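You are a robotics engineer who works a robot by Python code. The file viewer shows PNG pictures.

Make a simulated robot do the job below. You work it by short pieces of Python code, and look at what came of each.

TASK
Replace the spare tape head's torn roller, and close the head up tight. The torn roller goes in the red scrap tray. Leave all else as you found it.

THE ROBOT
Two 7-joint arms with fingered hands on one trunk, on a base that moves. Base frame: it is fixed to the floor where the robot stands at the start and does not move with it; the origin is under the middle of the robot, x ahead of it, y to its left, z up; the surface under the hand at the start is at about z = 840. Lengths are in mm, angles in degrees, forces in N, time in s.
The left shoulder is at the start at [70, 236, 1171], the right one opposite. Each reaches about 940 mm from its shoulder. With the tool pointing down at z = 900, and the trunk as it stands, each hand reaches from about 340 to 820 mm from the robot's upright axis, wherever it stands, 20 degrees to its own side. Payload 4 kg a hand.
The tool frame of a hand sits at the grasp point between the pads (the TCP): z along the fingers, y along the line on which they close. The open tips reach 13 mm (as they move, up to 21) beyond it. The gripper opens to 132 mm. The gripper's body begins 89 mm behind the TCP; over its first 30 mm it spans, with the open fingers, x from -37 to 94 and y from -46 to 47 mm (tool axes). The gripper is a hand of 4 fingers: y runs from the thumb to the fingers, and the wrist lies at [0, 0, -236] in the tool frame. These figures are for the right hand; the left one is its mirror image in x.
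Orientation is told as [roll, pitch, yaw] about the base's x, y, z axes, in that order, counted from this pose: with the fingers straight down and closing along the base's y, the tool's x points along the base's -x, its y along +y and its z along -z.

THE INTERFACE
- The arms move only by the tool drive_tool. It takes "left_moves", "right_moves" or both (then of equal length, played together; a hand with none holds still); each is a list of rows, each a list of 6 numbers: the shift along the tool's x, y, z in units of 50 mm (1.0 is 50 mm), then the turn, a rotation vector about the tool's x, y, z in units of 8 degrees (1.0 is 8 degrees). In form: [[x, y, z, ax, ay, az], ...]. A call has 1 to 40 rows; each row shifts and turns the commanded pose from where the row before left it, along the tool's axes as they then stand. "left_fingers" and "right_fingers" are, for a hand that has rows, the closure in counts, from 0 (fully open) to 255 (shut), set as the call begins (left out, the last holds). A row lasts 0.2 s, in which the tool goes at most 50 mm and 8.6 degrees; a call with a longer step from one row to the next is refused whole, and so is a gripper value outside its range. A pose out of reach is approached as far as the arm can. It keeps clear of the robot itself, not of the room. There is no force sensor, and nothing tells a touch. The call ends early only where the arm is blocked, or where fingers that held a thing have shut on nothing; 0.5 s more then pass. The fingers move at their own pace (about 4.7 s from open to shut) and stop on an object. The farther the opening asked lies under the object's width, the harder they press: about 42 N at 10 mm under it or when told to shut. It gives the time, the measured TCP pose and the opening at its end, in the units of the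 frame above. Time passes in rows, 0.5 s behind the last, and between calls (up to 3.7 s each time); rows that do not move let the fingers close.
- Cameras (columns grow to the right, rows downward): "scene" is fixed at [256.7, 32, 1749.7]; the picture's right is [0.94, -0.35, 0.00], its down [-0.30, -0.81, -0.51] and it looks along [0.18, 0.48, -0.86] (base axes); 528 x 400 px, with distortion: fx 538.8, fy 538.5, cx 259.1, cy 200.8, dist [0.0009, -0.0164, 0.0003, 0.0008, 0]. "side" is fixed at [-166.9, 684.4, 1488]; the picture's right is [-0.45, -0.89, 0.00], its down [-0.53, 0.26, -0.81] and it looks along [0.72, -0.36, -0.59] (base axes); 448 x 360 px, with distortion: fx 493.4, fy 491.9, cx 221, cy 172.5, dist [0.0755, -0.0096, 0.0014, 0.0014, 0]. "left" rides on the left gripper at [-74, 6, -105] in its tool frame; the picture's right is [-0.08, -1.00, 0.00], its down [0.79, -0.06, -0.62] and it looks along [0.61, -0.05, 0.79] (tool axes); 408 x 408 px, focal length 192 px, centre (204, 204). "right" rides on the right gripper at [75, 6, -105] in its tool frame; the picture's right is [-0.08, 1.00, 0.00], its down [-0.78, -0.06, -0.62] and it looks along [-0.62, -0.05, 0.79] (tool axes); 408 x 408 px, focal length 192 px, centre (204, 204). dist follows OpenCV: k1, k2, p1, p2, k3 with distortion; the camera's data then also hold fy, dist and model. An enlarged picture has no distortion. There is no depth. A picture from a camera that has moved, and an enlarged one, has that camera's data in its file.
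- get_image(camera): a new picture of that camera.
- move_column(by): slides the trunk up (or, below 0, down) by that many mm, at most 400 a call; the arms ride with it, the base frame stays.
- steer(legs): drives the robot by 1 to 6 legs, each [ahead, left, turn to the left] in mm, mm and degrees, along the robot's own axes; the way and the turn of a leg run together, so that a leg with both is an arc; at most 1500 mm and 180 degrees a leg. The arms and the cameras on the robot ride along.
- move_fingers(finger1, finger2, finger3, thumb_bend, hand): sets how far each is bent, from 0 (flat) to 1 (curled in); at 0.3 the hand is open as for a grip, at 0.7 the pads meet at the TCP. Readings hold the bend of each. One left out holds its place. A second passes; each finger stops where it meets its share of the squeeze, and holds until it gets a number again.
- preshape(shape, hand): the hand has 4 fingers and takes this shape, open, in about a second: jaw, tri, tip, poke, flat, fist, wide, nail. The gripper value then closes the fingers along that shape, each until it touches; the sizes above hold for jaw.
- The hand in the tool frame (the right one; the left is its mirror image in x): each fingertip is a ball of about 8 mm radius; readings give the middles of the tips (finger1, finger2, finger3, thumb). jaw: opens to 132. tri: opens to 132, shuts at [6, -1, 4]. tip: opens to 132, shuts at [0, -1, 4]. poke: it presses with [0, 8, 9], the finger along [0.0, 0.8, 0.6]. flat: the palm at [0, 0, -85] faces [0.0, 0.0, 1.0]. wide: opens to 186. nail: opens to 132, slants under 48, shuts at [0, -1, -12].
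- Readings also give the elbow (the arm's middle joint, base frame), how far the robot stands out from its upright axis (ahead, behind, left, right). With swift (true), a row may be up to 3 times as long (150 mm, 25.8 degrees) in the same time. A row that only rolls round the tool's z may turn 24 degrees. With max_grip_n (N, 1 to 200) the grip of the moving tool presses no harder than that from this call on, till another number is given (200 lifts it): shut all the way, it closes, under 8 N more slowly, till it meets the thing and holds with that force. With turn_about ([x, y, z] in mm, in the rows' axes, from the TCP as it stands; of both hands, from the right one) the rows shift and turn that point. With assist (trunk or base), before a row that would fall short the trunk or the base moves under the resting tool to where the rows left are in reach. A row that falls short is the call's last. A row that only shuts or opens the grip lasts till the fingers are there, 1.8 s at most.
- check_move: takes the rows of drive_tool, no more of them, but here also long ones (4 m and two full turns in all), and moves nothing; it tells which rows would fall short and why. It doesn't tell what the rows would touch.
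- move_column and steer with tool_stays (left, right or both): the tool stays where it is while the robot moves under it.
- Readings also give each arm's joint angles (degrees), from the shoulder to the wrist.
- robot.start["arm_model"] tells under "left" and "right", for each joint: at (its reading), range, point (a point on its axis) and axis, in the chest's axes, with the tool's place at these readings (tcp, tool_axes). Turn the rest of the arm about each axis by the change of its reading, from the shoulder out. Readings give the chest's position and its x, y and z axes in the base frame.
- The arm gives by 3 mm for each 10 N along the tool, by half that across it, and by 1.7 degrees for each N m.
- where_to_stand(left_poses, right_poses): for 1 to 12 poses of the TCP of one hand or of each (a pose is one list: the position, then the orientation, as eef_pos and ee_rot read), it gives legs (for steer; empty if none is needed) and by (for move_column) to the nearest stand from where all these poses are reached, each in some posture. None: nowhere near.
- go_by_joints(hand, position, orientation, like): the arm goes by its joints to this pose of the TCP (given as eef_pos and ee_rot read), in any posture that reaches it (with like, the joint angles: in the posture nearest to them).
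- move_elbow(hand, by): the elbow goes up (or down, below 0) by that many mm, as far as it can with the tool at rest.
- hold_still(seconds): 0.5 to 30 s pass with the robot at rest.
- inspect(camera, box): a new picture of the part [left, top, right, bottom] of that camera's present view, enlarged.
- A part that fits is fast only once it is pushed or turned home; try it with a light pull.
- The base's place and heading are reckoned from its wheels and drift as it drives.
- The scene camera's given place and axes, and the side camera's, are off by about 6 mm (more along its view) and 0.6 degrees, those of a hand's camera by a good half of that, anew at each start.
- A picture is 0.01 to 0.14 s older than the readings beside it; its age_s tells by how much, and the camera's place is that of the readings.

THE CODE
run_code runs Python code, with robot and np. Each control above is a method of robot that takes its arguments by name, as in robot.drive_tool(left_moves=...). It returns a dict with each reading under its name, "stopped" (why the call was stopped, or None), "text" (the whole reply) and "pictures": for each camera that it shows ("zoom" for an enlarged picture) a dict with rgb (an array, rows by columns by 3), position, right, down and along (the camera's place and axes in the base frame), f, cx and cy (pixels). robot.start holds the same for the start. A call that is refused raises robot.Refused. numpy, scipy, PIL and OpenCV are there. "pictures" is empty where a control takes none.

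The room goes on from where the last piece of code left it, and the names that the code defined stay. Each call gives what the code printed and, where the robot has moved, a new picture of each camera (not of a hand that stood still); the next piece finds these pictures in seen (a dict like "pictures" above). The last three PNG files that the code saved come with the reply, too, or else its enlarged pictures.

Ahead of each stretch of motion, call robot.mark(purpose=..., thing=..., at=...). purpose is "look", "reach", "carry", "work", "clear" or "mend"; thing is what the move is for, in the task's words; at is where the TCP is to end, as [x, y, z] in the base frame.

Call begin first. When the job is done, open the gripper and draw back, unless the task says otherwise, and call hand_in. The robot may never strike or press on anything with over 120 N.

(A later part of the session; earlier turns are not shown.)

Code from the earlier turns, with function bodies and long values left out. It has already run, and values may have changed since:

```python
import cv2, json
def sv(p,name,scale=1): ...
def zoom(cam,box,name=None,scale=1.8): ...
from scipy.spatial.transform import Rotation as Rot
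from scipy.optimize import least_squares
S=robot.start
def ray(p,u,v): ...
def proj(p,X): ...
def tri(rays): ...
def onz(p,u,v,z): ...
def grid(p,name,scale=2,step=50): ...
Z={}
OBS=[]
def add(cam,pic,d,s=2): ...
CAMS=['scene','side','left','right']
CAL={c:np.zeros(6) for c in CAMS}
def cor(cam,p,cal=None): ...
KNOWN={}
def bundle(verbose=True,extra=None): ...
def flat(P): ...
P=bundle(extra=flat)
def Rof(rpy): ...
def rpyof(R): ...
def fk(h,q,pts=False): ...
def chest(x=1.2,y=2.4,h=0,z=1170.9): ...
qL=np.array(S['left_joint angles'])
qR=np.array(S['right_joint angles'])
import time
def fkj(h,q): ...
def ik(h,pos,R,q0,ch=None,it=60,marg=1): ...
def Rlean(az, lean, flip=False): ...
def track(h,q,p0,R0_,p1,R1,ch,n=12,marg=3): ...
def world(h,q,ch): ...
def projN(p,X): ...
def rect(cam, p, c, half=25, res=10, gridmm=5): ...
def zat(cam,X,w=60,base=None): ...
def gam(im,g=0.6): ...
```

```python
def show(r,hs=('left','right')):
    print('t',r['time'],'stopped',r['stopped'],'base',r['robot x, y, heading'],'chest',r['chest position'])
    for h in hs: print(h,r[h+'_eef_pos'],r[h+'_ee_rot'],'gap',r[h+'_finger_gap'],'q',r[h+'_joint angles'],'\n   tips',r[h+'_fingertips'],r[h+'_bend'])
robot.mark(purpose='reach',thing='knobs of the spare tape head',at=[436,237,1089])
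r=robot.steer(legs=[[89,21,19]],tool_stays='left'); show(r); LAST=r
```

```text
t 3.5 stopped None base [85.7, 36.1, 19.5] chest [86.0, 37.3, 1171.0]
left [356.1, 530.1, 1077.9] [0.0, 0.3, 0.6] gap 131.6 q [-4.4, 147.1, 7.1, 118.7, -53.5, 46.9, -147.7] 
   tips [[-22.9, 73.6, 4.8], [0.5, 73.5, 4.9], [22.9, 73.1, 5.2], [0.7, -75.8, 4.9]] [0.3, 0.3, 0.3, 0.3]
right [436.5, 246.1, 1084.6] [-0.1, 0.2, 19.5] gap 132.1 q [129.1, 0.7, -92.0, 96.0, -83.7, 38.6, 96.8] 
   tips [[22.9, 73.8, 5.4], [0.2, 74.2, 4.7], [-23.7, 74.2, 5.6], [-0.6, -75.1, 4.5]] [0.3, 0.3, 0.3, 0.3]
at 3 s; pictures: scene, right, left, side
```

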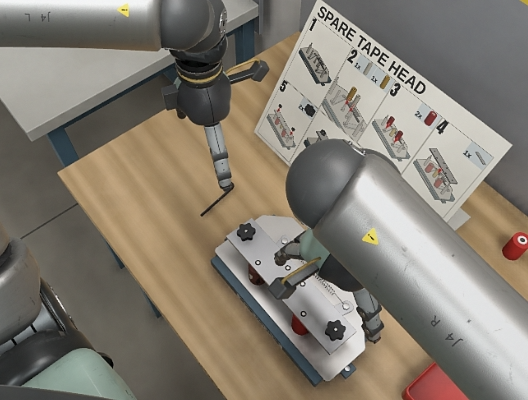

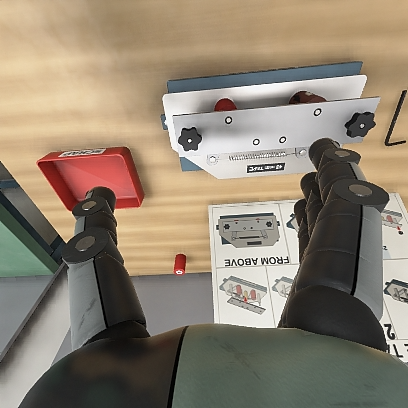

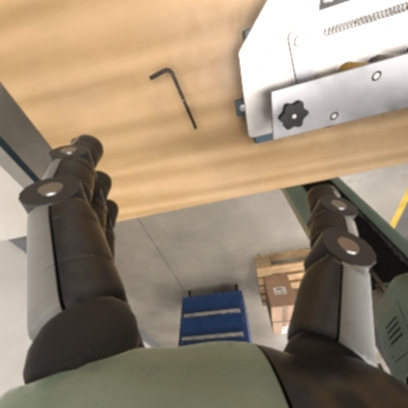

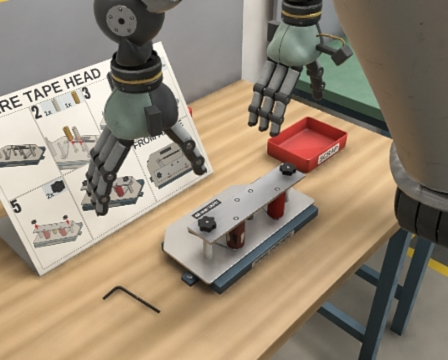

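```python
for o in OBS: o[1]['old']=True
for k in ('left','right'): S['pictures'][k]['old']=True
ODO=np.array([0.,0,0.5])
def cor(cam,p,cal=None,odo=None):
    c=CAL[cam] if cal is None else cal; od=ODO if odo is None else odo
    if '_M' not in p:
        M=np.array([p['right'],p['down'],p['along']],float).T
        U,_,Vt=np.linalg.svd(M); p['_M']=U@Vt
    M=p['_M']; q=dict(p); pos=np.array(p['position'])+M@c[:3]
    M2=M@cv2.Rodrigues(np.radians(c[3:]))[0]
    if p.get('old') or cam in('scene','side'):
        Rz=cv2.Rodrigues(np.radians([0,0,od[2]]))[0]; pos=Rz@pos+[od[0],od[1],0]; M2=Rz@M2
    q['position']=pos; q['right'],q['down'],q['along']=M2.T
    return q
def bundle(verbose=True,extra=flat):
    global ODO
    names=[n for n in sorted(set(o[2] for o in OBS)) if n in KNOWN or len(set((o[0],tuple(np.round(o[1]['position'],-1))) for o in OBS if o[2]==n))>1]
    X0=[KNOWN[n][0] if n in KNOWN else tri([ray(cor(o[0],o[1]),o[3],o[4]) for o in OBS if o[2]==n])[0] for n in names]
    obs=[o for o in OBS if o[2] in names]
    keys=sorted(set((o[0],tuple(o[1]['position'])) for o in obs if o[0] in('left','right')))
    nP=27+3*len(names)
    def res(x):
        cal={c:x[6*i:6*i+6] for i,c in enumerate(CAMS)}; od=x[24:27]
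        P={n:x[27+3*i:30+3*i] for i,n in enumerate(names)}
        dv={k:x[nP+6*i:nP+6*i+6] for i,k in enumerate(keys)}
        r=[];cache={}
        for cam,p,n,u,v in obs:
            if id(p) not in cache: cache[id(p)]=cor(cam,p,cal[cam]+dv.get((cam,tuple(p['position'])),0),od)
            q=cache[id(p)]; dist=np.linalg.norm(P[n]-q['position'])
            r+=list((proj(q,P[n])-[u,v])/p['f']*dist/0.25)
        for c in CAMS:
            k=1 if c in('scene','side') else 0.55
            r+=list(cal[c]/(k*np.array([3.5,3.5,6,.35,.35,.35])))
        r+=list(od/[5,5,1])
        for k in keys: r+=list(dv[k]/[.25,.25,.25,.08,.08,.08])
        for n in names:
            if n in KNOWN: r+=list((P[n]-KNOWN[n][0])/KNOWN[n][1])
        if extra: r+=list(extra(P))
        return np.array(r)
    s=least_squares(res,np.r_[np.ravel([CAL[c] for c in CAMS]),ODO,np.ravel(X0),np.zeros(6*len(keys))],loss='soft_l1',f_scale=2,max_nfev=15)
    for i,c in enumerate(CAMS): CAL[c]=s.x[6*i:6*i+6]
    ODO=s.x[24:27]
    P={n:s.x[27+3*i:30+3*i] for i,n in enumerate(names)}
    sd=np.sqrt(np.diag(np.linalg.inv(s.jac.T@s.jac)))
    if verbose:
        for i,c in enumerate(CAMS): print(c,CAL[c].round(2),sd[6*i:6*i+6].round(2))
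        print('odo',ODO.round(2))
        rr=res(s.x)[:2*len(obs)].reshape(-1,2)*.25
        for i,n in enumerate(names): print(n,P[n].round(1),'sd',sd[27+3*i:30+3*i].round(1),' '.join('%s%.1f'%(o[0][:2],np.linalg.norm(e)) for o,e in zip(obs,rr) if o[2]==n))
    return P
def disc(cam,z,X,rmm=2.2,search=7):
    # bright disc in a dark ring near X; returns pixel
    res=10; im=cv2.cvtColor(rect(cam,z,X,half=search+5,res=res,gridmm=0),cv2.COLOR_RGB2GRAY).astype(np.float32)
    g=(np.arange(81)-40)/res; rr=np.hypot(*np.meshgrid(g,g))
    a=(rr<rmm)*1.; b=((rr>rmm+.15)&(rr<rmm*1.5))*1.; k=(a/a.sum()-b/b.sum()).astype(np.float32)
    f=cv2.filter2D(im,-1,k); f[:50]=f[-50:]=-999; f[:,:50]=f[:,-50:]=-999
    i,j=np.unravel_index(f.argmax(),f.shape)
    Y=np.array(X)+[(j+.5)/res-search-5,-((i+.5)/res-search-5),0]
    return proj(cor(cam,z),Y),Y,f.max()
def crop(z,uv,w=60,out=200):
    s=out/w; M=np.array([[s,0,out/2-.5-s*(uv[0]-.5)],[0,s,out/2-.5-s*(uv[1]-.5)]])
    im=cv2.warpAffine(z['rgb'],M,(out,out),flags=cv2.INTER_CUBIC); cv2.drawMarker(im,(out//2,out//2),(0,255,0),cv2.MARKER_CROSS,10,1); return im
def autoobs(cam,ns,w=60):
    base=robot.get_image(camera=cam)['pictures'][cam]; ims=[];out=[]
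    for n in ns:
        z=zat(cam,P[n],w,base); uv,Y,sc=disc(cam,z,P[n],2.0 if n[0]=='k' else 2.6)
        print(cam,n,(Y-P[n]).round(1),round(float(sc))); out.append((cam,z,n,uv[0],uv[1])); ims.append(crop(z,uv,100))
    return out,np.hstack(ims)
o1,i1=autoobs('right',['kL','kR','p1','p2','p3','p4']); o2,i2=autoobs('left',['kL','p1','p2'])
sv(np.hstack([i1,i2]),'a.png')
Z['r1']=zoom('right',[155,50,408,200],'b.png',3)
Z['r1n']=zoom('right',[150,235,210,295],'c.png',2)
```

```text
right kL [-5.4  3.1  0. ] 94
right kR [-3.1  3.7  0. ] 173
right p1 [-4.9  3.1  0. ] 114
right p2 [-4.4  3.6  0. ] 136
right p3 [-4.2  3.9  0. ] 175
right p4 [-3.8  3.4  0. ] 141
left kL [-6.4  3.1  0. ] 157
left p1 [-5.9  3.1  0. ] 125
left p2 [-5.6  3.6  0. ] 132
at 3 s; pictures: a.png, b.png, c.png
```

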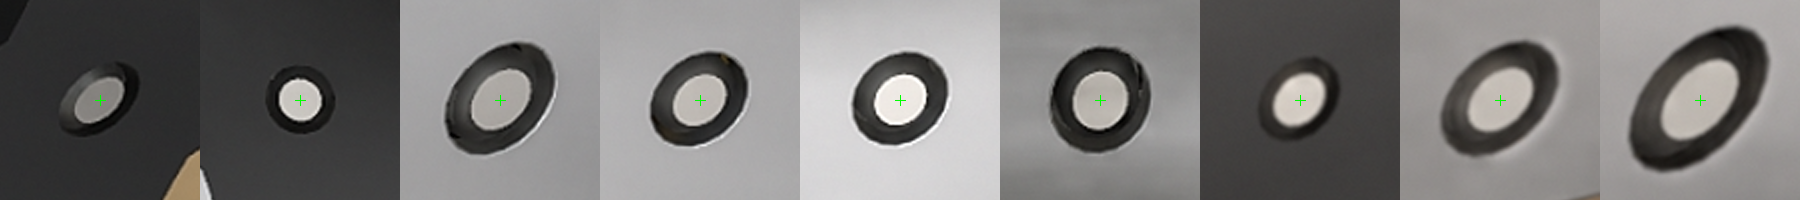

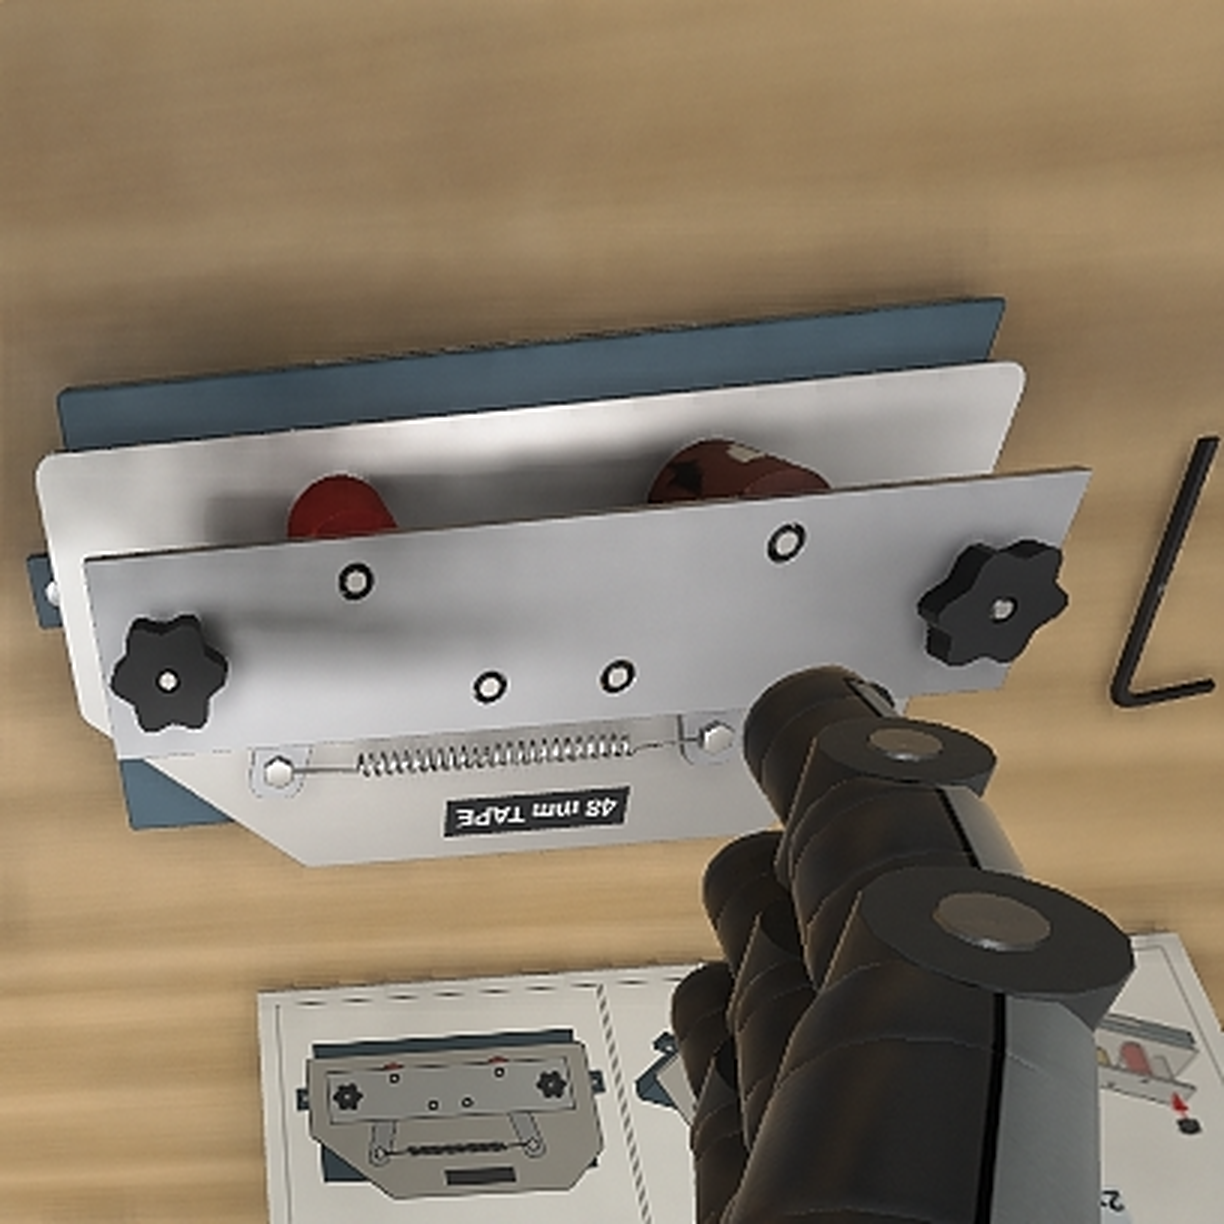

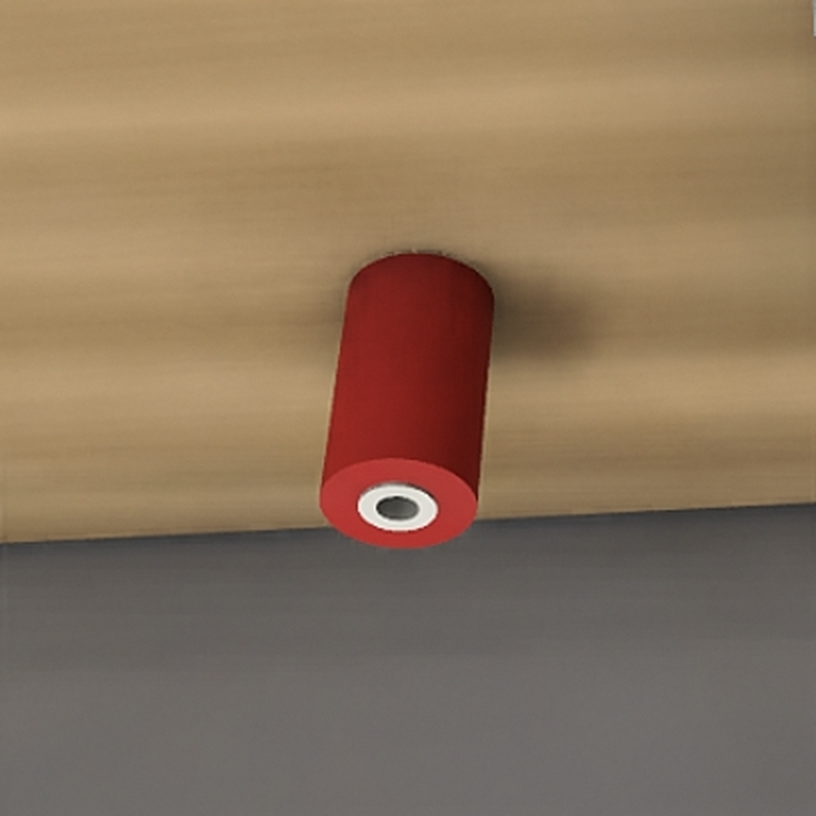

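```python
OBS+=o1+o2
add('right',Z['r1'],dict(cLn=(1091,469),cLf=(1003,687),cRn=(84,561),cRf=(118,761),bR=(279,773),bL=(718,738),lab2=(630,786),lab1=(623,822),lab4=(444,838),lab3=(446,802),baseLn=(1003,300)),3)
add('right',Z['r1n'],dict(new=(397.5,507.5)))
t=time.time(); P=bundle(); print(time.time()-t)
def meas(r,h): return np.array(r[h+'_eef_pos'],float),Rof(r[h+'_ee_rot'])
CMD={h:meas(LAST,h) for h in('left','right')}
def cnt(gap): return int(round(np.clip(255*(1-gap/132),0,255)))
def Rz(a): return Rot.from_euler('z',a,degrees=True).as_matrix()
def rows_of(start,poses):
    p,R=start; rows=[]
    for p2,R2 in poses:
        rows.append([float(v) for v in np.r_[R.T@(np.array(p2)-p)/50,np.degrees(Rot.from_matrix(R.T@R2).as_rotvec())/8].round(6)]); p,R=np.array(p2,float),R2
    return rows
def seg(a,b,step=35,ang=7.5,n=None,ease=False):
    p0,R0_=a;p1,R1=np.array(b[0],float),b[1]; rv=Rot.from_matrix(R0_.T@R1).as_rotvec()
    n=n or max(1,int(np.ceil(max(np.linalg.norm(p1-p0)/step,np.degrees(np.linalg.norm(rv))/ang)*(1.5 if ease else 1))))
    ss=np.arange(1,n+1)/n
    if ease: ss=ss*ss*(3-2*ss)
    return [(p0+(p1-p0)*s,R0_@Rot.from_rotvec(rv*s).as_matrix()) for s in ss]
def err(r,h):
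    p,R=meas(r,h); return (p-CMD[h][0]).round(1),np.degrees(Rot.from_matrix(R@CMD[h][1].T).as_rotvec()).round(2)
def play(left=None,right=None,lg=None,rg=None,check=False,quiet=False,**kw):
    global LAST
    d={h:list(v) for h,v in(('left',left),('right',right)) if v}
    n=max(len(v) for v in d.values())
    for h in d: d[h]+= [d[h][-1]]*(n-len(d[h]))
    a={h+'_moves':rows_of(CMD[h],d[h]) for h in d}
    if check: print(robot.check_move(**a)['text']); return
    if lg is not None: a['left_fingers']=cnt(lg)
    if rg is not None: a['right_fingers']=cnt(rg)
    r=robot.drive_tool(**a,**kw); LAST=r
    for h in d: CMD[h]=(np.array(d[h][-1][0],float),d[h][-1][1])
    if r['stopped']: print('STOPPED',r['text'])
    if not quiet:
        show(r,tuple(d))
        for h in d: print('  err',h,*err(r,h))
    return r
YK=np.degrees(np.arctan2(*(P['kL']-P['kR'])[1::-1]))-120; print(YK)
tl=(P['kL']+[0,0,32],Rof([0,0,YK])); tr=(P['kR']+[0,0,32],Rof([0,0,YK]))
L=seg(CMD['left'],tl,n=14,ease=True); Rr=seg(CMD['right'],tr,n=14,ease=True)
play(L,Rr,check=True)
L2=[(P['kL']+[0,0,5],Rof([0,0,YK+a])) for a in range(0,301,20)]; R2=[(P['kR']+[0,0,5],Rof([0,0,YK+a])) for a in range(0,301,20)]
play(L+L2,Rr+R2,check=True)
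play(L+L2,Rr,check=True)
```

```text
scene [ 5.39  1.99 10.16  0.   -0.04 -0.23] [2.13 2.05 3.25 0.12 0.14 0.13]
side [ 2.27 -1.05  1.39  0.11  0.09  0.31] [2.2  2.25 3.51 0.14 0.14 0.12]
left [-3.01  0.47  4.72  0.2  -0.09 -0.08] [1.78 1.66 1.87 0.16 0.14 0.14]
right [-1.11  1.41 -2.61 -0.08 -0.21  0.25] [1.54 1.6  1.73 0.13 0.13 0.13]
odo [-0.62 -0.33  0.58]
bL [451.  427.3 875. ] sd [1.9 1.6 2.4] sc0.2 le0.2 ri0.6
bR [506.5 280.4 868.1] sd [2.3 1.8 3.7] sc0.5 ri0.6
baseLn [316.5 442.  859.6] sd [1.7 1.6 2.4] sc0.2 si0.3 le0.3 ri0.2
cLf [401.3 461.5 930.9] sd [1.7 1.6 2.2] sc0.4 si0.5 le0.4 sc0.1 ri0.7
cLn [349.5 442.5 930.8] sd [1.6 1.6 2.2] sc0.1 si0.0 le0.4 ri0.3
cRf [487.6 221.5 931.1] sd [2.  1.6 2.3] ri0.2 ri0.2
cRn [434.9 203.1 931.1] sd [1.8 1.6 2.2] si0.4 ri0.1 ri0.4
kL [382.1 433.5 946.4] sd [1.7 1.5 2.2] sc0.3 si0.1 le0.0 sc0.2 ri0.4 le0.2
kR [454.8 230.8 946.4] sd [1.9 1.6 2.2] sc0.1 si0.1 ri0.1
key5 [368.9 567.3 845.2] sd [1.8 1.9 2.6] sc0.2 si0.1 le0.2
lab1 [493.9 416.6 865.7] sd [2.  1.7 2.5] sc0.2 si0.2 ri0.4 ri0.7
lab2 [479.5 412.1 864.5] sd [2.  1.7 2.6] sc0.4 ri0.1 ri0.4
lab3 [503.5 346.  865.2] sd [2.  1.6 2.5] sc0.6 si0.2 ri0.5
lab4 [517.5 351.1 865.4] sd [2.1 1.6 2.5] sc0.1 si0.4 ri0.6
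lug [367.7 474.8 851.1] sd [1.8 1.7 2.5] si0.3 le0.3
new [843.7 281.6 889.4] sd [3.5 2.1 2.8] sc0.2 ri0.2 ri0.7
p1 [383.6 379.1 931.2] sd [1.7 1.5 2.2] sc0.1 si0.2 le0.2 ri0.3 le0.1
p2 [426.3 354.2 931.3] sd [1.8 1.5 2.2] sc0.1 si0.1 le0.1 ri0.2 le0.0
p3 [438.6 320.2 931.2] sd [1.8 1.5 2.2] sc0.1 si0.1 ri0.2 ri0.1
p4 [421.2 273.9 931.3] sd [1.8 1.5 2.2] sc0.2 si0.0 ri0.1 ri0.1
1.3021526336669922
-10.278069484498644
every row is in reach
left fingertips at the last pose, as now bent (base frame): [[418.0, 500.0, 974.0], [395.0, 504.0, 974.0], [373.0, 508.0, 974.0], [369.0, 357.0, 975.0]]
right fingertips at the last pose, as now bent (base frame): [[444.0, 306.0, 976.0], [467.0, 302.0, 976.0], [489.0, 298.0, 976.0], [440.0, 156.0, 976.0]]
every row is in reach
left fingertips at the last pose, as now bent (base frame): [[460.0, 435.0, 947.0], [452.0, 457.0, 947.0], [444.0, 478.0, 947.0], [311.0, 406.0, 948.0]]
right fingertips at the last pose, as now bent (base frame): [[515.0, 276.0, 949.0], [523.0, 254.0, 949.0], [531.0, 233.0, 949.0], [383.0, 204.0, 949.0]]
every row is in reach
left fingertips at the last pose, as now bent (base frame): [[460.0, 435.0, 947.0], [452.0, 457.0, 947.0], [444.0, 478.0, 947.0], [311.0, 406.0, 948.0]]
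right fingertips at the last pose, as now bent (base frame): [[444.0, 306.0, 976.0], [467.0, 302.0, 976.0], [489.0, 298.0, 976.0], [440.0, 156.0, 976.0]]
at 3 s; pictures: scene, side
```

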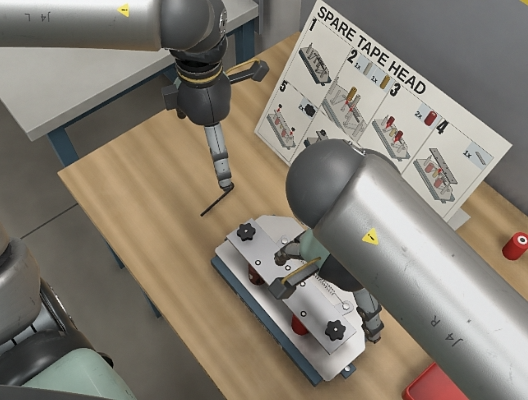

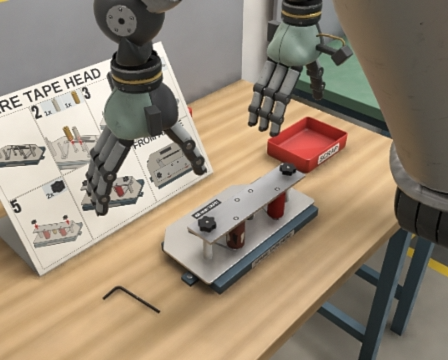

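```python
robot.mark(purpose='reach',thing='star knobs of the tape head',at=[float(v) for v in tl[0].round(0)])
r=robot.preshape(shape='tip',hand='left'); r=robot.preshape(shape='tip',hand='right'); show(r)
r=play(L,Rr,lg=42,rg=42)
```

```text
t 5.3 stopped None base [85.7, 36.1, 19.5] chest [86.0, 37.5, 1171.0]
left [356.0, 530.3, 1077.8] [-0.1, 0.3, 0.6] gap 131.7 q [-4.4, 147.0, 7.1, 118.7, -53.5, 46.9, -147.7] 
   tips [[-23.1, 102.7, -12.8], [0.5, 73.5, 4.9], [23.2, 103.4, -13.1], [0.7, -75.8, 4.9]] [0.01, 0.3, 0.01, 0.29]
right [436.4, 246.2, 1084.5] [-0.1, 0.2, 19.5] gap 132.2 q [129.1, 0.6, -92.0, 96.0, -83.7, 38.6, 96.8] 
   tips [[23.2, 100.8, -10.6], [0.2, 74.2, 4.7], [-22.6, 100.9, -10.9], [0.0, -76.6, 4.0]] [0.02, 0.3, 0.02, 0.25]
t 9.2 stopped None base [85.7, 36.1, 19.5] chest [86.3, 37.3, 1171.2]
left [383.0, 431.5, 979.0] [-0.2, 0.1, -10.1] gap 42.6 q [-28.3, 134.8, 35.9, 129.7, -62.3, 27.9, -138.1] 
   tips [[-22.9, 101.0, -11.9], [-0.2, 27.9, 4.6], [22.9, 100.6, -10.3], [0.2, -30.8, 3.8]] [0.02, 0.58, 0.02, 0.57]
right [453.6, 230.2, 981.2] [0.3, -0.1, -10.3] gap 40.3 q [125.0, 3.1, -104.8, 106.7, -67.0, 29.4, 134.9] 
   tips [[22.6, 102.4, -12.1], [-0.3, 28.1, 5.7], [-22.8, 101.7, -12.0], [-0.2, -30.2, 2.7]] [0.01, 0.58, 0.01, 0.57]
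  err left [ 0.9 -2.   0.6] [-0.18  0.13  0.18]
  err right [-1.2 -0.6  2.8] [ 0.28 -0.15 -0.02]
at 9 s; pictures: scene, right, left, side
```

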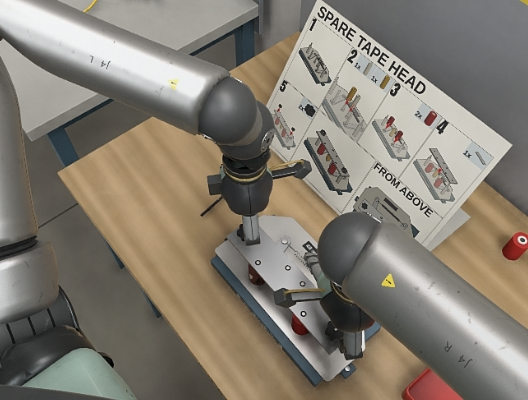

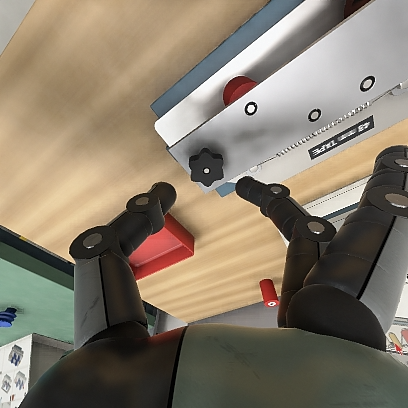

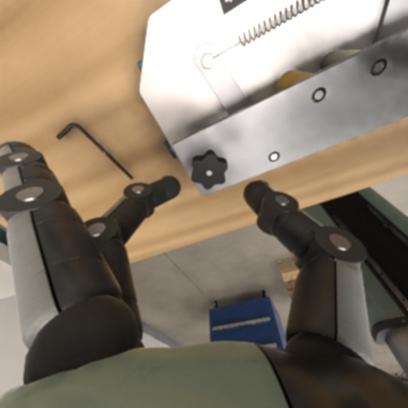

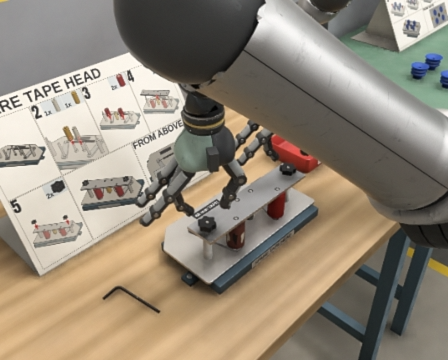

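```python
g=robot.get_image(camera='left'); print(g['text'], g.keys())
o1,i1=autoobs('right',['kR','p2','p3','p4']); o2,i2=autoobs('left',['kL','p1','p2','p3'])
sv(np.hstack([i1,i2]),'a.png')
z=zoom('side',[170,185,245,245],'b.png',2.2); Z['si_h1']=z
zl=zoom('left',[140,130,290,230]); zr=zoom('right',[130,130,280,230]); sv(np.hstack([gam(zl['rgb']),gam(zr['rgb'])]),'c.png',2)
print(zl['position'],seen['left']['position'],LAST['pictures']['left']['position'] if 'left' in LAST['pictures'] else None)
OBS+=o1+o2; P=bundle()
```

```text
taken dict_keys(['stopped', 'text', 'taken', 'pictures'])
right kR [ 0.6 -0.4  0. ] 129
right p2 [ 0.6 -0.6  0. ] 110
right p3 [ 0.4 -0.4  0. ] 101
right p4 [ 0.6 -0.4  0. ] 178
left kL [-1.6 -3.4  0. ] 139
left p1 [-1.6 -3.6  0. ] 187
left p2 [-1.4 -3.6  0. ] 137
left p3 [-1.8 -3.6  0. ] 36
[ 457.5  423.9 1084.1] [ 457.5  423.9 1084.1] None
scene [ 6.57  2.05  8.97  0.08 -0.11 -0.18] [1.91 1.9  2.28 0.11 0.12 0.11]
side [ 0.97 -0.72 -0.41  0.12  0.1   0.37] [1.98 2.21 2.58 0.13 0.13 0.11]
left [-5.46 -0.52  3.66 -0.01  0.01  0.01] [1.28 1.38 1.54 0.13 0.13 0.12]
right [-1.67  0.91 -3.31 -0.17 -0.16  0.24] [0.93 1.27 1.51 0.13 0.11 0.12]
odo [-0.85 -2.64  0.68]
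bL [450.6 427.1 874.8] sd [1.1 1.1 2. ] sc0.1 le0.2 ri0.4
bR [504.7 278.8 872.6] sd [1.3 1.1 2.9] sc0.2 ri0.2
baseLn [315.8 441.6 859.2] sd [1.1 1.1 2. ] sc0.4 si0.4 le0.3 ri0.2
cLf [400.7 461.4 930.6] sd [1.  1.1 1.9] sc0.4 si0.5 le0.5 sc0.1 ri0.8
cLn [348.7 442.1 930.5] sd [1.  1.1 1.9] sc0.1 si0.1 le0.4 ri0.2
cRf [487.9 220.9 930.4] sd [1.1 1.  2. ] ri0.1 ri0.1
cRn [434.8 202.2 930.7] sd [1.  1.  1.9] si0.4 ri0.0 ri0.4
kL [381.5 433.4 946. ] sd [1.  1.1 1.9] sc0.3 si0.3 le0.0 sc0.2 ri0.3 le0.3 le0.1
kR [454.6 230.  946.1] sd [1.  1.  1.9] sc0.1 si0.1 ri0.0 ri0.1
key5 [367.9 567.3 845.2] sd [1.2 1.3 2.1] sc0.1 si0.1 le0.1
lab1 [493.5 416.5 865.7] sd [1.1 1.1 2.1] sc0.1 si0.2 ri0.5 ri0.5
lab2 [478.7 411.2 865.3] sd [1.1 1.1 2.1] sc0.4 ri0.2 ri0.3
lab3 [503.1 345.6 865.3] sd [1.1 1.1 2.1] sc0.6 si0.3 ri0.3
lab4 [517.2 350.7 865.4] sd [1.1 1.1 2.1] sc0.1 si0.4 ri0.6
lug [366.8 474.6 851. ] sd [1.1 1.2 2.1] si0.3 le0.3
new [841.7 280.8 891.9] sd [2.  1.4 2.4] sc0.1 ri0.1 ri0.2
p1 [383.1 378.6 931. ] sd [1.  1.  1.9] sc0.1 si0.2 le0.1 ri0.2 le0.1 le0.1
p2 [426.  353.6 931. ] sd [1.  1.  1.9] sc0.2 si0.0 le0.2 ri0.2 le0.1 ri0.1 le0.2
p3 [438.2 319.7 931. ] sd [1.  1.  1.9] sc0.1 si0.1 ri0.2 ri0.2 ri0.1 le0.1
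p4 [420.9 273.2 931. ] sd [0.9 0.9 1.9] sc0.2 si0.1 ri0.1 ri0.1 ri0.1
at 9 s; pictures: a.png, b.png, c.png
```

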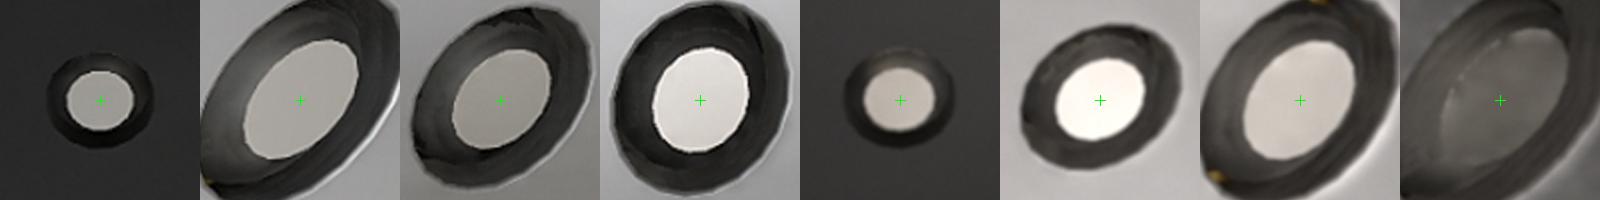

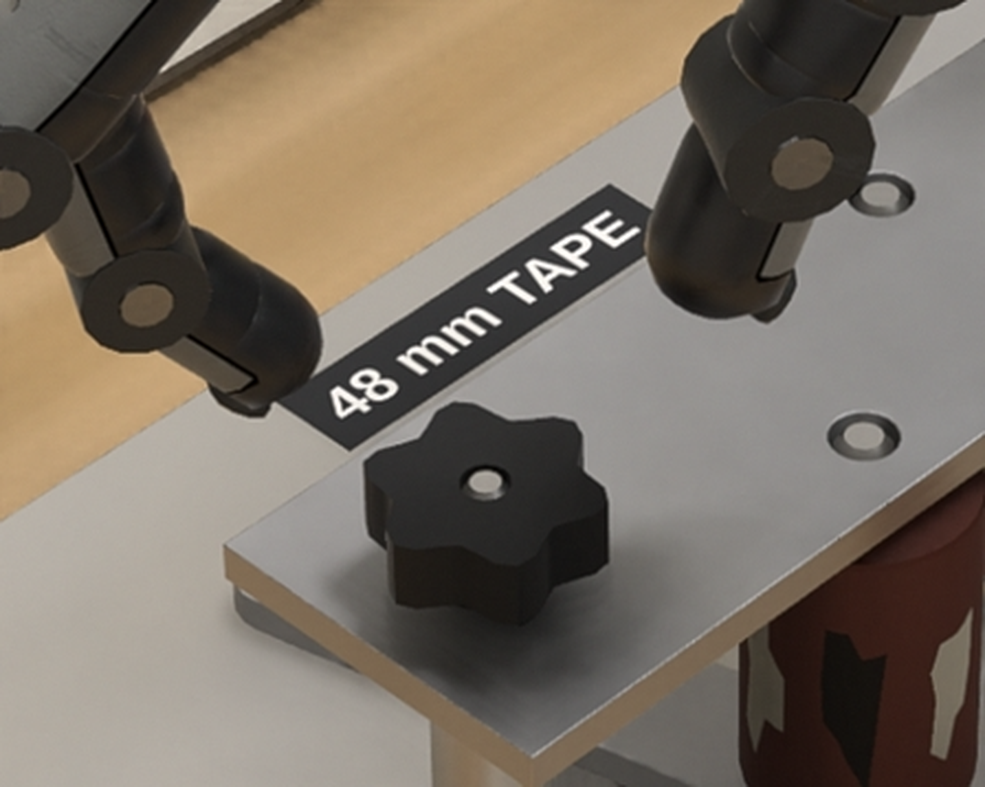

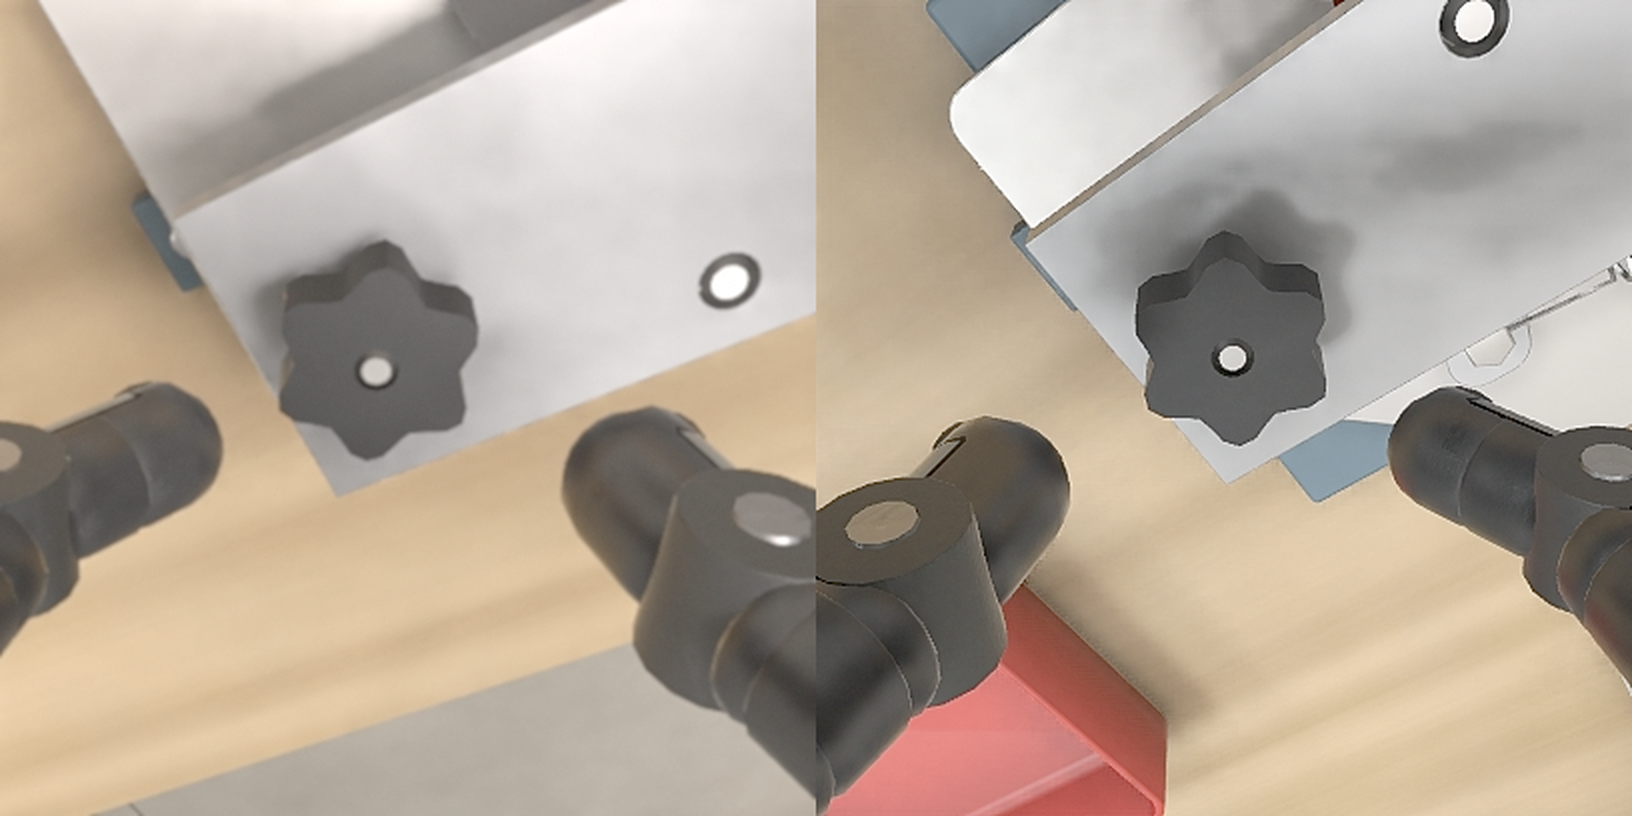

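```python
def tipsW(r,h):
    p,R=meas(r,h); return p+np.array(r[h+'_fingertips'])@R.T
def circ(im,q,X,rad,col,s):
    d=X-q['position']; L=np.linalg.norm(d); d=d/L; a=np.cross(d,[0.3,1,0.2]); a/=np.linalg.norm(a); b=np.cross(d,a)
    t=np.linspace(0,2*np.pi,60)[:,None]; uv=projN(q,X+rad*(np.cos(t)*a+np.sin(t)*b))*s-.5
    cv2.polylines(im,[np.round(uv*16).astype(np.int32)],True,col,1,cv2.LINE_AA,4)
def big(z,s=2,g=.6): return cv2.resize(gam(z['rgb'],g),None,fx=s,fy=s,interpolation=cv2.INTER_CUBIC)
ims=[]
for h,z in(('left',zl),('right',zr)):
    im=big(z); T=tipsW(LAST,h)
    for i,rad in((1,8),(3,9.5)):
        circ(im,cor(h,z),T[i],rad,(0,255,0),2); circ(im,cor(h,z,np.zeros(6)),T[i],rad,(255,0,0),2)
        print(h,i,proj(cor(h,z),T[i])*2,proj(z,T[i])*2)
    ims.append(im)
    p,R=meas(LAST,h); print(h,R.T@(z['position']-p),R.T@z['_M'])
sv(np.hstack(ims),'a.png')
z=Z['si_h1']; im=big(z); T=tipsW(LAST,'left')
for i,rad in((1,8),(3,9.5)): circ(im,cor('side',z),T[i],rad,(0,255,0),2)
sv(im,'b.png')
```

```text
left 1 [159.76788741 455.43741325] [121.94056037 453.70710934]
left 3 [633.19037323 491.54064147] [583.05978647 488.95789315]
left [ -74.49472627    5.21524105 -105.24902384] [[-0.07669221  0.785477    0.61412066]
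 [-0.99705418 -0.05972264 -0.04812659]
 [-0.00112543 -0.61600251  0.78774339]]
right 1 [638.26037022 446.30490866] [628.17649922 455.45222816]
right 3 [185.22454579 488.95674137] [163.55647917 497.14949052]
right [  73.91369231    5.57390696 -103.3013923 ] [[-0.07552905 -0.78449882 -0.61551357]
 [ 0.99714294 -0.05871011 -0.04752982]
 [ 0.00115022 -0.6173449   0.78669178]]
at 9 s; pictures: a.png, b.png
```

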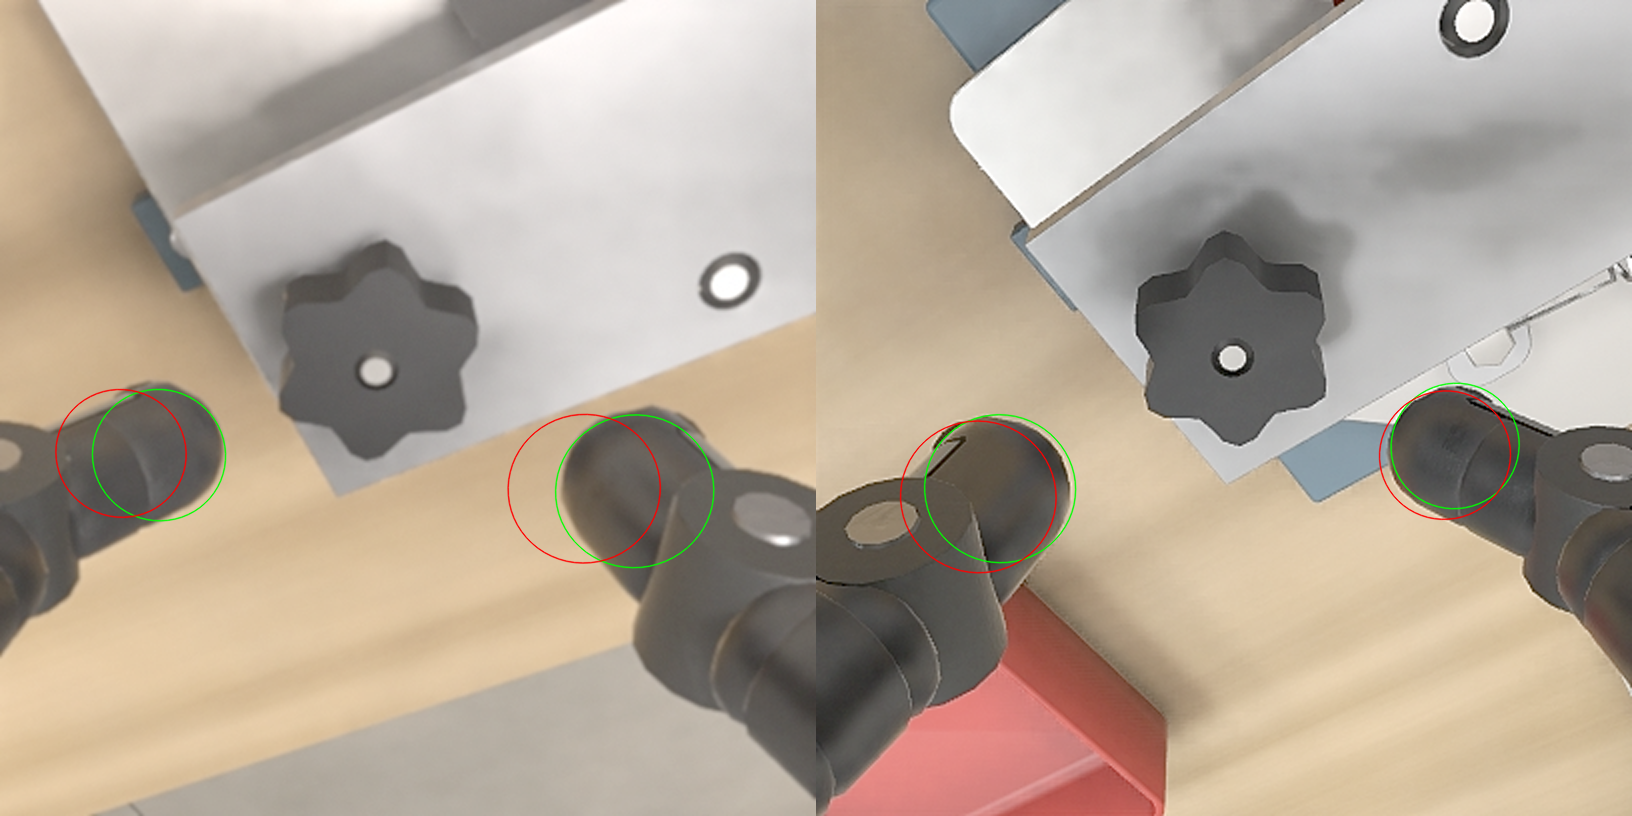

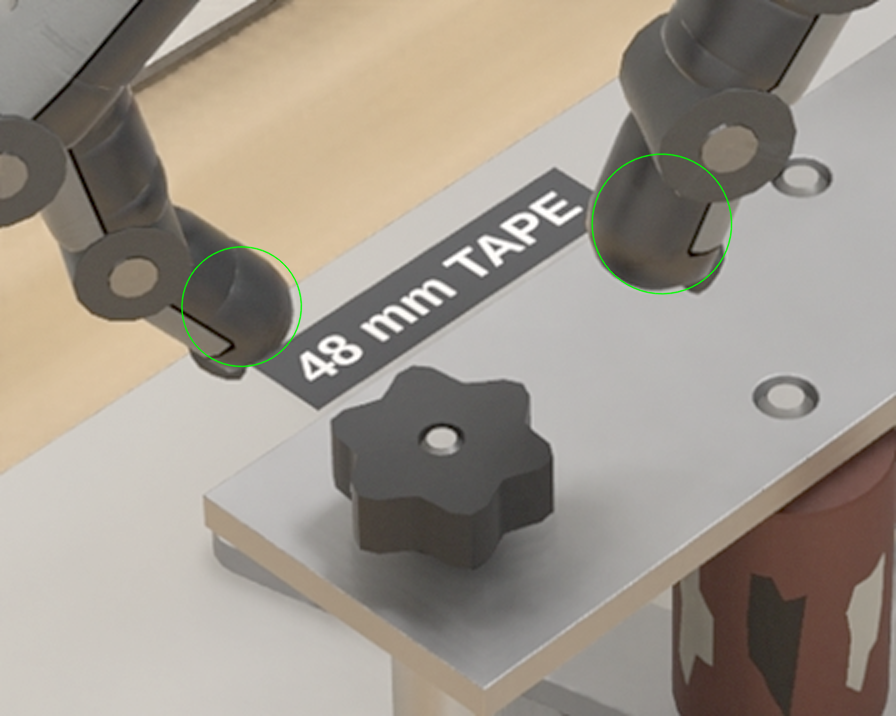

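```python
MNT={}
for h in('left','right'):
    p,R=meas(S,h); q=S['pictures'][h]; M=np.array([q['right'],q['down'],q['along']]).T; U,_,Vt=np.linalg.svd(M); M=U@Vt
    MNT[h]=(R.T@(q['position']-p),R.T@M); print(MNT[h][0])
def toolof(h,q):
    M=np.array([q['right'],q['down'],q['along']]).T; U,_,Vt=np.linalg.svd(M); M=U@Vt
    R=M@MNT[h][1].T; return q['position']-R@MNT[h][0],R
def now(h,pr=True):
    p,R=toolof(h,robot.get_image(camera=h)['pictures'][h])
    if pr: print('now',h,p.round(1),rpyof(R).round(2),'err',(p-CMD[h][0]).round(1),np.degrees(Rot.from_matrix(R@CMD[h][1].T).as_rotvec()).round(2))
    return p,R
for h,z,uv in(('left',zl,[(158,447),(641,485)]),('right',zr,[(636,450),(178,491)])):
    p,R=now(h); T=p+np.array(LAST[h+'_fingertips'])@R.T
    for i,u in zip((1,3),uv):
        KNOWN['t%s%d'%(h[0],i)]=(T[i],0.6); add(h,z,{'t%s%d'%(h[0],i):u})
add('side',Z['si_h1'],dict(tl1=(235,308),tl3=(657,222)))
P=bundle()
```

```text
[ -75.43720858    5.51836554 -104.07374887]
[  74.25286573    6.84667393 -104.45355421]
now left [381.8 431.1 980.3] [ -0.33   0.19 -10.08] err [-0.3 -2.4  1.9] [-0.29  0.25  0.2 ]
now right [453.7 229.  980. ] [  0.2   -0.06 -10.08] err [-1.1 -1.8  1.6] [ 0.19 -0.09  0.2 ]
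scene [ 6.49  2.11  8.76  0.09 -0.11 -0.17] [1.8  1.72 1.7  0.11 0.12 0.1 ]
side [ 1.12 -0.88 -0.51  0.11  0.09  0.39] [1.84 1.89 2.1  0.13 0.12 0.1 ]
left [-5.45  0.02  3.67  0.03  0.01 -0.05] [0.73 0.75 0.64 0.13 0.13 0.11]
right [-1.82  0.85 -3.2  -0.11 -0.14  0.26] [0.54 0.55 0.72 0.12 0.11 0.11]
odo [-0.87 -2.83  0.69]
bL [450.4 427.1 874.8] sd [0.6 0.5 0.8] sc0.1 le0.2 ri0.5
bR [504.9 279.  871.4] sd [1.  0.7 2.3] sc0.2 ri0.3
baseLn [315.5 441.6 859.3] sd [0.6 0.6 0.8] sc0.3 si0.3 le0.3 ri0.2
cLf [400.5 461.3 930.6] sd [0.6 0.5 0.7] sc0.4 si0.5 le0.4 sc0.1 ri0.8
cLn [348.5 442.1 930.5] sd [0.6 0.5 0.7] sc0.1 si0.2 le0.5 ri0.2
cRf [488.1 221.  929.4] sd [0.7 0.5 1. ] ri0.2 ri0.2
cRn [434.6 202.1 930.6] sd [0.6 0.4 0.7] si0.4 ri0.1 ri0.3
kL [381.2 433.3 946.1] sd [0.5 0.5 0.7] sc0.2 si0.3 le0.0 sc0.1 ri0.4 le0.3 le0.4
kR [454.4 230.  946.1] sd [0.5 0.4 0.7] sc0.1 si0.1 ri0.0 ri0.1
key5 [367.7 567.3 845.2] sd [0.8 0.7 1. ] sc0.1 si0.1 le0.2
lab1 [493.3 416.4 865.5] sd [0.7 0.5 0.9] sc0.1 si0.3 ri0.4 ri0.6
lab2 [478.9 412.  864.2] sd [0.7 0.6 1. ] sc0.4 ri0.1 ri0.3
lab3 [503.  345.6 864.9] sd [0.6 0.5 0.9] sc0.5 si0.2 ri0.4
lab4 [517.  350.7 865.1] sd [0.7 0.5 0.9] sc0.1 si0.4 ri0.6
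lug [366.6 474.5 850.9] sd [0.7 0.6 0.9] si0.3 le0.3
new [842.4 281.1 890.7] sd [1.7 1.  1.4] sc0.2 ri0.0 ri0.3
p1 [382.8 378.5 931. ] sd [0.5 0.4 0.7] sc0.0 si0.2 le0.2 ri0.3 le0.1 le0.3
p2 [425.8 353.5 931. ] sd [0.5 0.4 0.7] sc0.2 si0.0 le0.1 ri0.2 le0.1 ri0.1 le0.2
p3 [438.  319.6 931. ] sd [0.5 0.4 0.7] sc0.1 si0.1 ri0.3 ri0.2 ri0.1 le0.1
p4 [420.7 273.1 930.9] sd [0.5 0.4 0.7] sc0.1 si0.0 ri0.1 ri0.1 ri0.0
tl1 [387.8 459.8 974.8] sd [0.6 0.5 0.6] le1.1 si0.2
tl3 [377.2 401.4 975.9] sd [0.6 0.5 0.6] le1.1 si0.4
tr1 [459.3 257.2 974.7] sd [0.5 0.4 0.6] ri0.2
tr3 [448.5 199.1 977.2] sd [0.5 0.5 0.5] ri0.1
at 9 s; pictures: none, as the robot has not moved
```

```python
import inspect as _i
Mr=np.array([[-0.0765,-0.7850,-0.6148],[0.9971,-0.0597,-0.0479],[0.0009,-0.6166,0.7872]]); U,_,Vt=np.linalg.svd(Mr); Mr=U@Vt
Ml=np.array([[-0.0765,0.7850,0.6148],[-0.9971,-0.0597,-0.0479],[-0.0009,-0.6166,0.7872]]); U,_,Vt=np.linalg.svd(Ml); Ml=U@Vt
MNT={'left':(np.array([-74.5,5.8,-104.7]),Ml),'right':(np.array([74.5,5.8,-104.7]),Mr)}
def now(h,pr=True):
    p,R=toolof(h,robot.get_image(camera=h)['pictures'][h]); p2,R2=meas(LAST,h)
    d=p-p2; p=(p+p2)/2; R=Rot.from_matrix(np.array([R,R2])).mean().as_matrix()
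    if pr: print('now',h,p.round(1),rpyof(R).round(2),'err',(p-CMD[h][0]).round(1),np.degrees(Rot.from_matrix(R@CMD[h][1].T).as_rotvec()).round(2),'pic-read',d.round(1))
    return p,R
for h in('left','right'):
    p,R=now(h); CMD[h]=(p,R)
KN={'left':'kL','right':'kR'}
robot.mark(purpose='reach',thing='star knobs of the tape head',at=[381,433,947])
pl={h:seg(CMD[h],(np.r_[P[KN[h]][:2],947.3],Rof([0,0,YK])),n=5,ease=True) for h in KN}
r=play(pl['left'],pl['right'],lg=38,rg=38)
for h in KN: now(h)
def tipview(name='a.png',box=(150,140,280,250),s=2):
    zs={h:zoom(h,list(box) if h=='left' else [box[0]-12,box[1],box[2]-12,box[3]]) for h in('left','right')}
    sv(np.hstack([big(zs[h],s) for h in zs]),name); return zs
zs=tipview()
z=zoom('side',[170,190,245,250]); sv(big(z),'b.png')
```

```text
now left [383.  431.2 979.2] [ -0.2    0.08 -10.09] err [ 0.9 -2.4  0.9] [-0.19  0.11  0.18] pic-read [-0.  -0.6  0.5]
now right [453.9 230.1 980.5] [  0.29  -0.13 -10.27] err [-0.8 -0.7  2.2] [ 0.26 -0.18  0.01] pic-read [ 0.6 -0.3 -1.3]
t 10.6 stopped None base [85.7, 36.1, 19.5] chest [86.8, 39.3, 1170.6]
left [380.6, 434.6, 946.6] [0.1, 0.0, -10.1] gap 36.7 q [-31.9, 134.6, 34.1, 130.8, -59.9, 22.5, -137.4] 
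   tips [[-22.9, 98.6, -9.3], [-0.1, 25.8, 4.6], [23.0, 99.7, -9.1], [-0.6, -28.3, 4.3]] [0.04, 0.59, 0.04, 0.59]
right [454.9, 228.3, 946.6] [-0.3, 0.0, -10.3] gap 36.9 q [121.5, 2.1, -106.8, 106.8, -66.0, 25.8, 135.3] 
   tips [[22.6, 102.4, -12.1], [-0.2, 26.8, 5.4], [-23.2, 102.9, -11.5], [-0.2, -29.2, 3.8]] [0.01, 0.59, 0.01, 0.59]
  err left [-0.6  1.3 -0.7] [ 0.1  -0.02  0.18]
  err right [ 0.5 -1.7 -0.7] [-0.3   0.05 -0.02]
now left [381.2 434.4 946.5] [  0.09   0.02 -10.04] err [ 0.   1.2 -0.8] [0.09 0.   0.24] pic-read [ 1.3 -0.4 -0.2]
now right [454.3 229.1 946.3] [ -0.31   0.08 -10.31] err [-0.1 -0.9 -1. ] [-0.29  0.14 -0.03] pic-read [-1.2  1.6 -0.7]
at 11 s; pictures: scene, right, left, side, a.png, b.png
```

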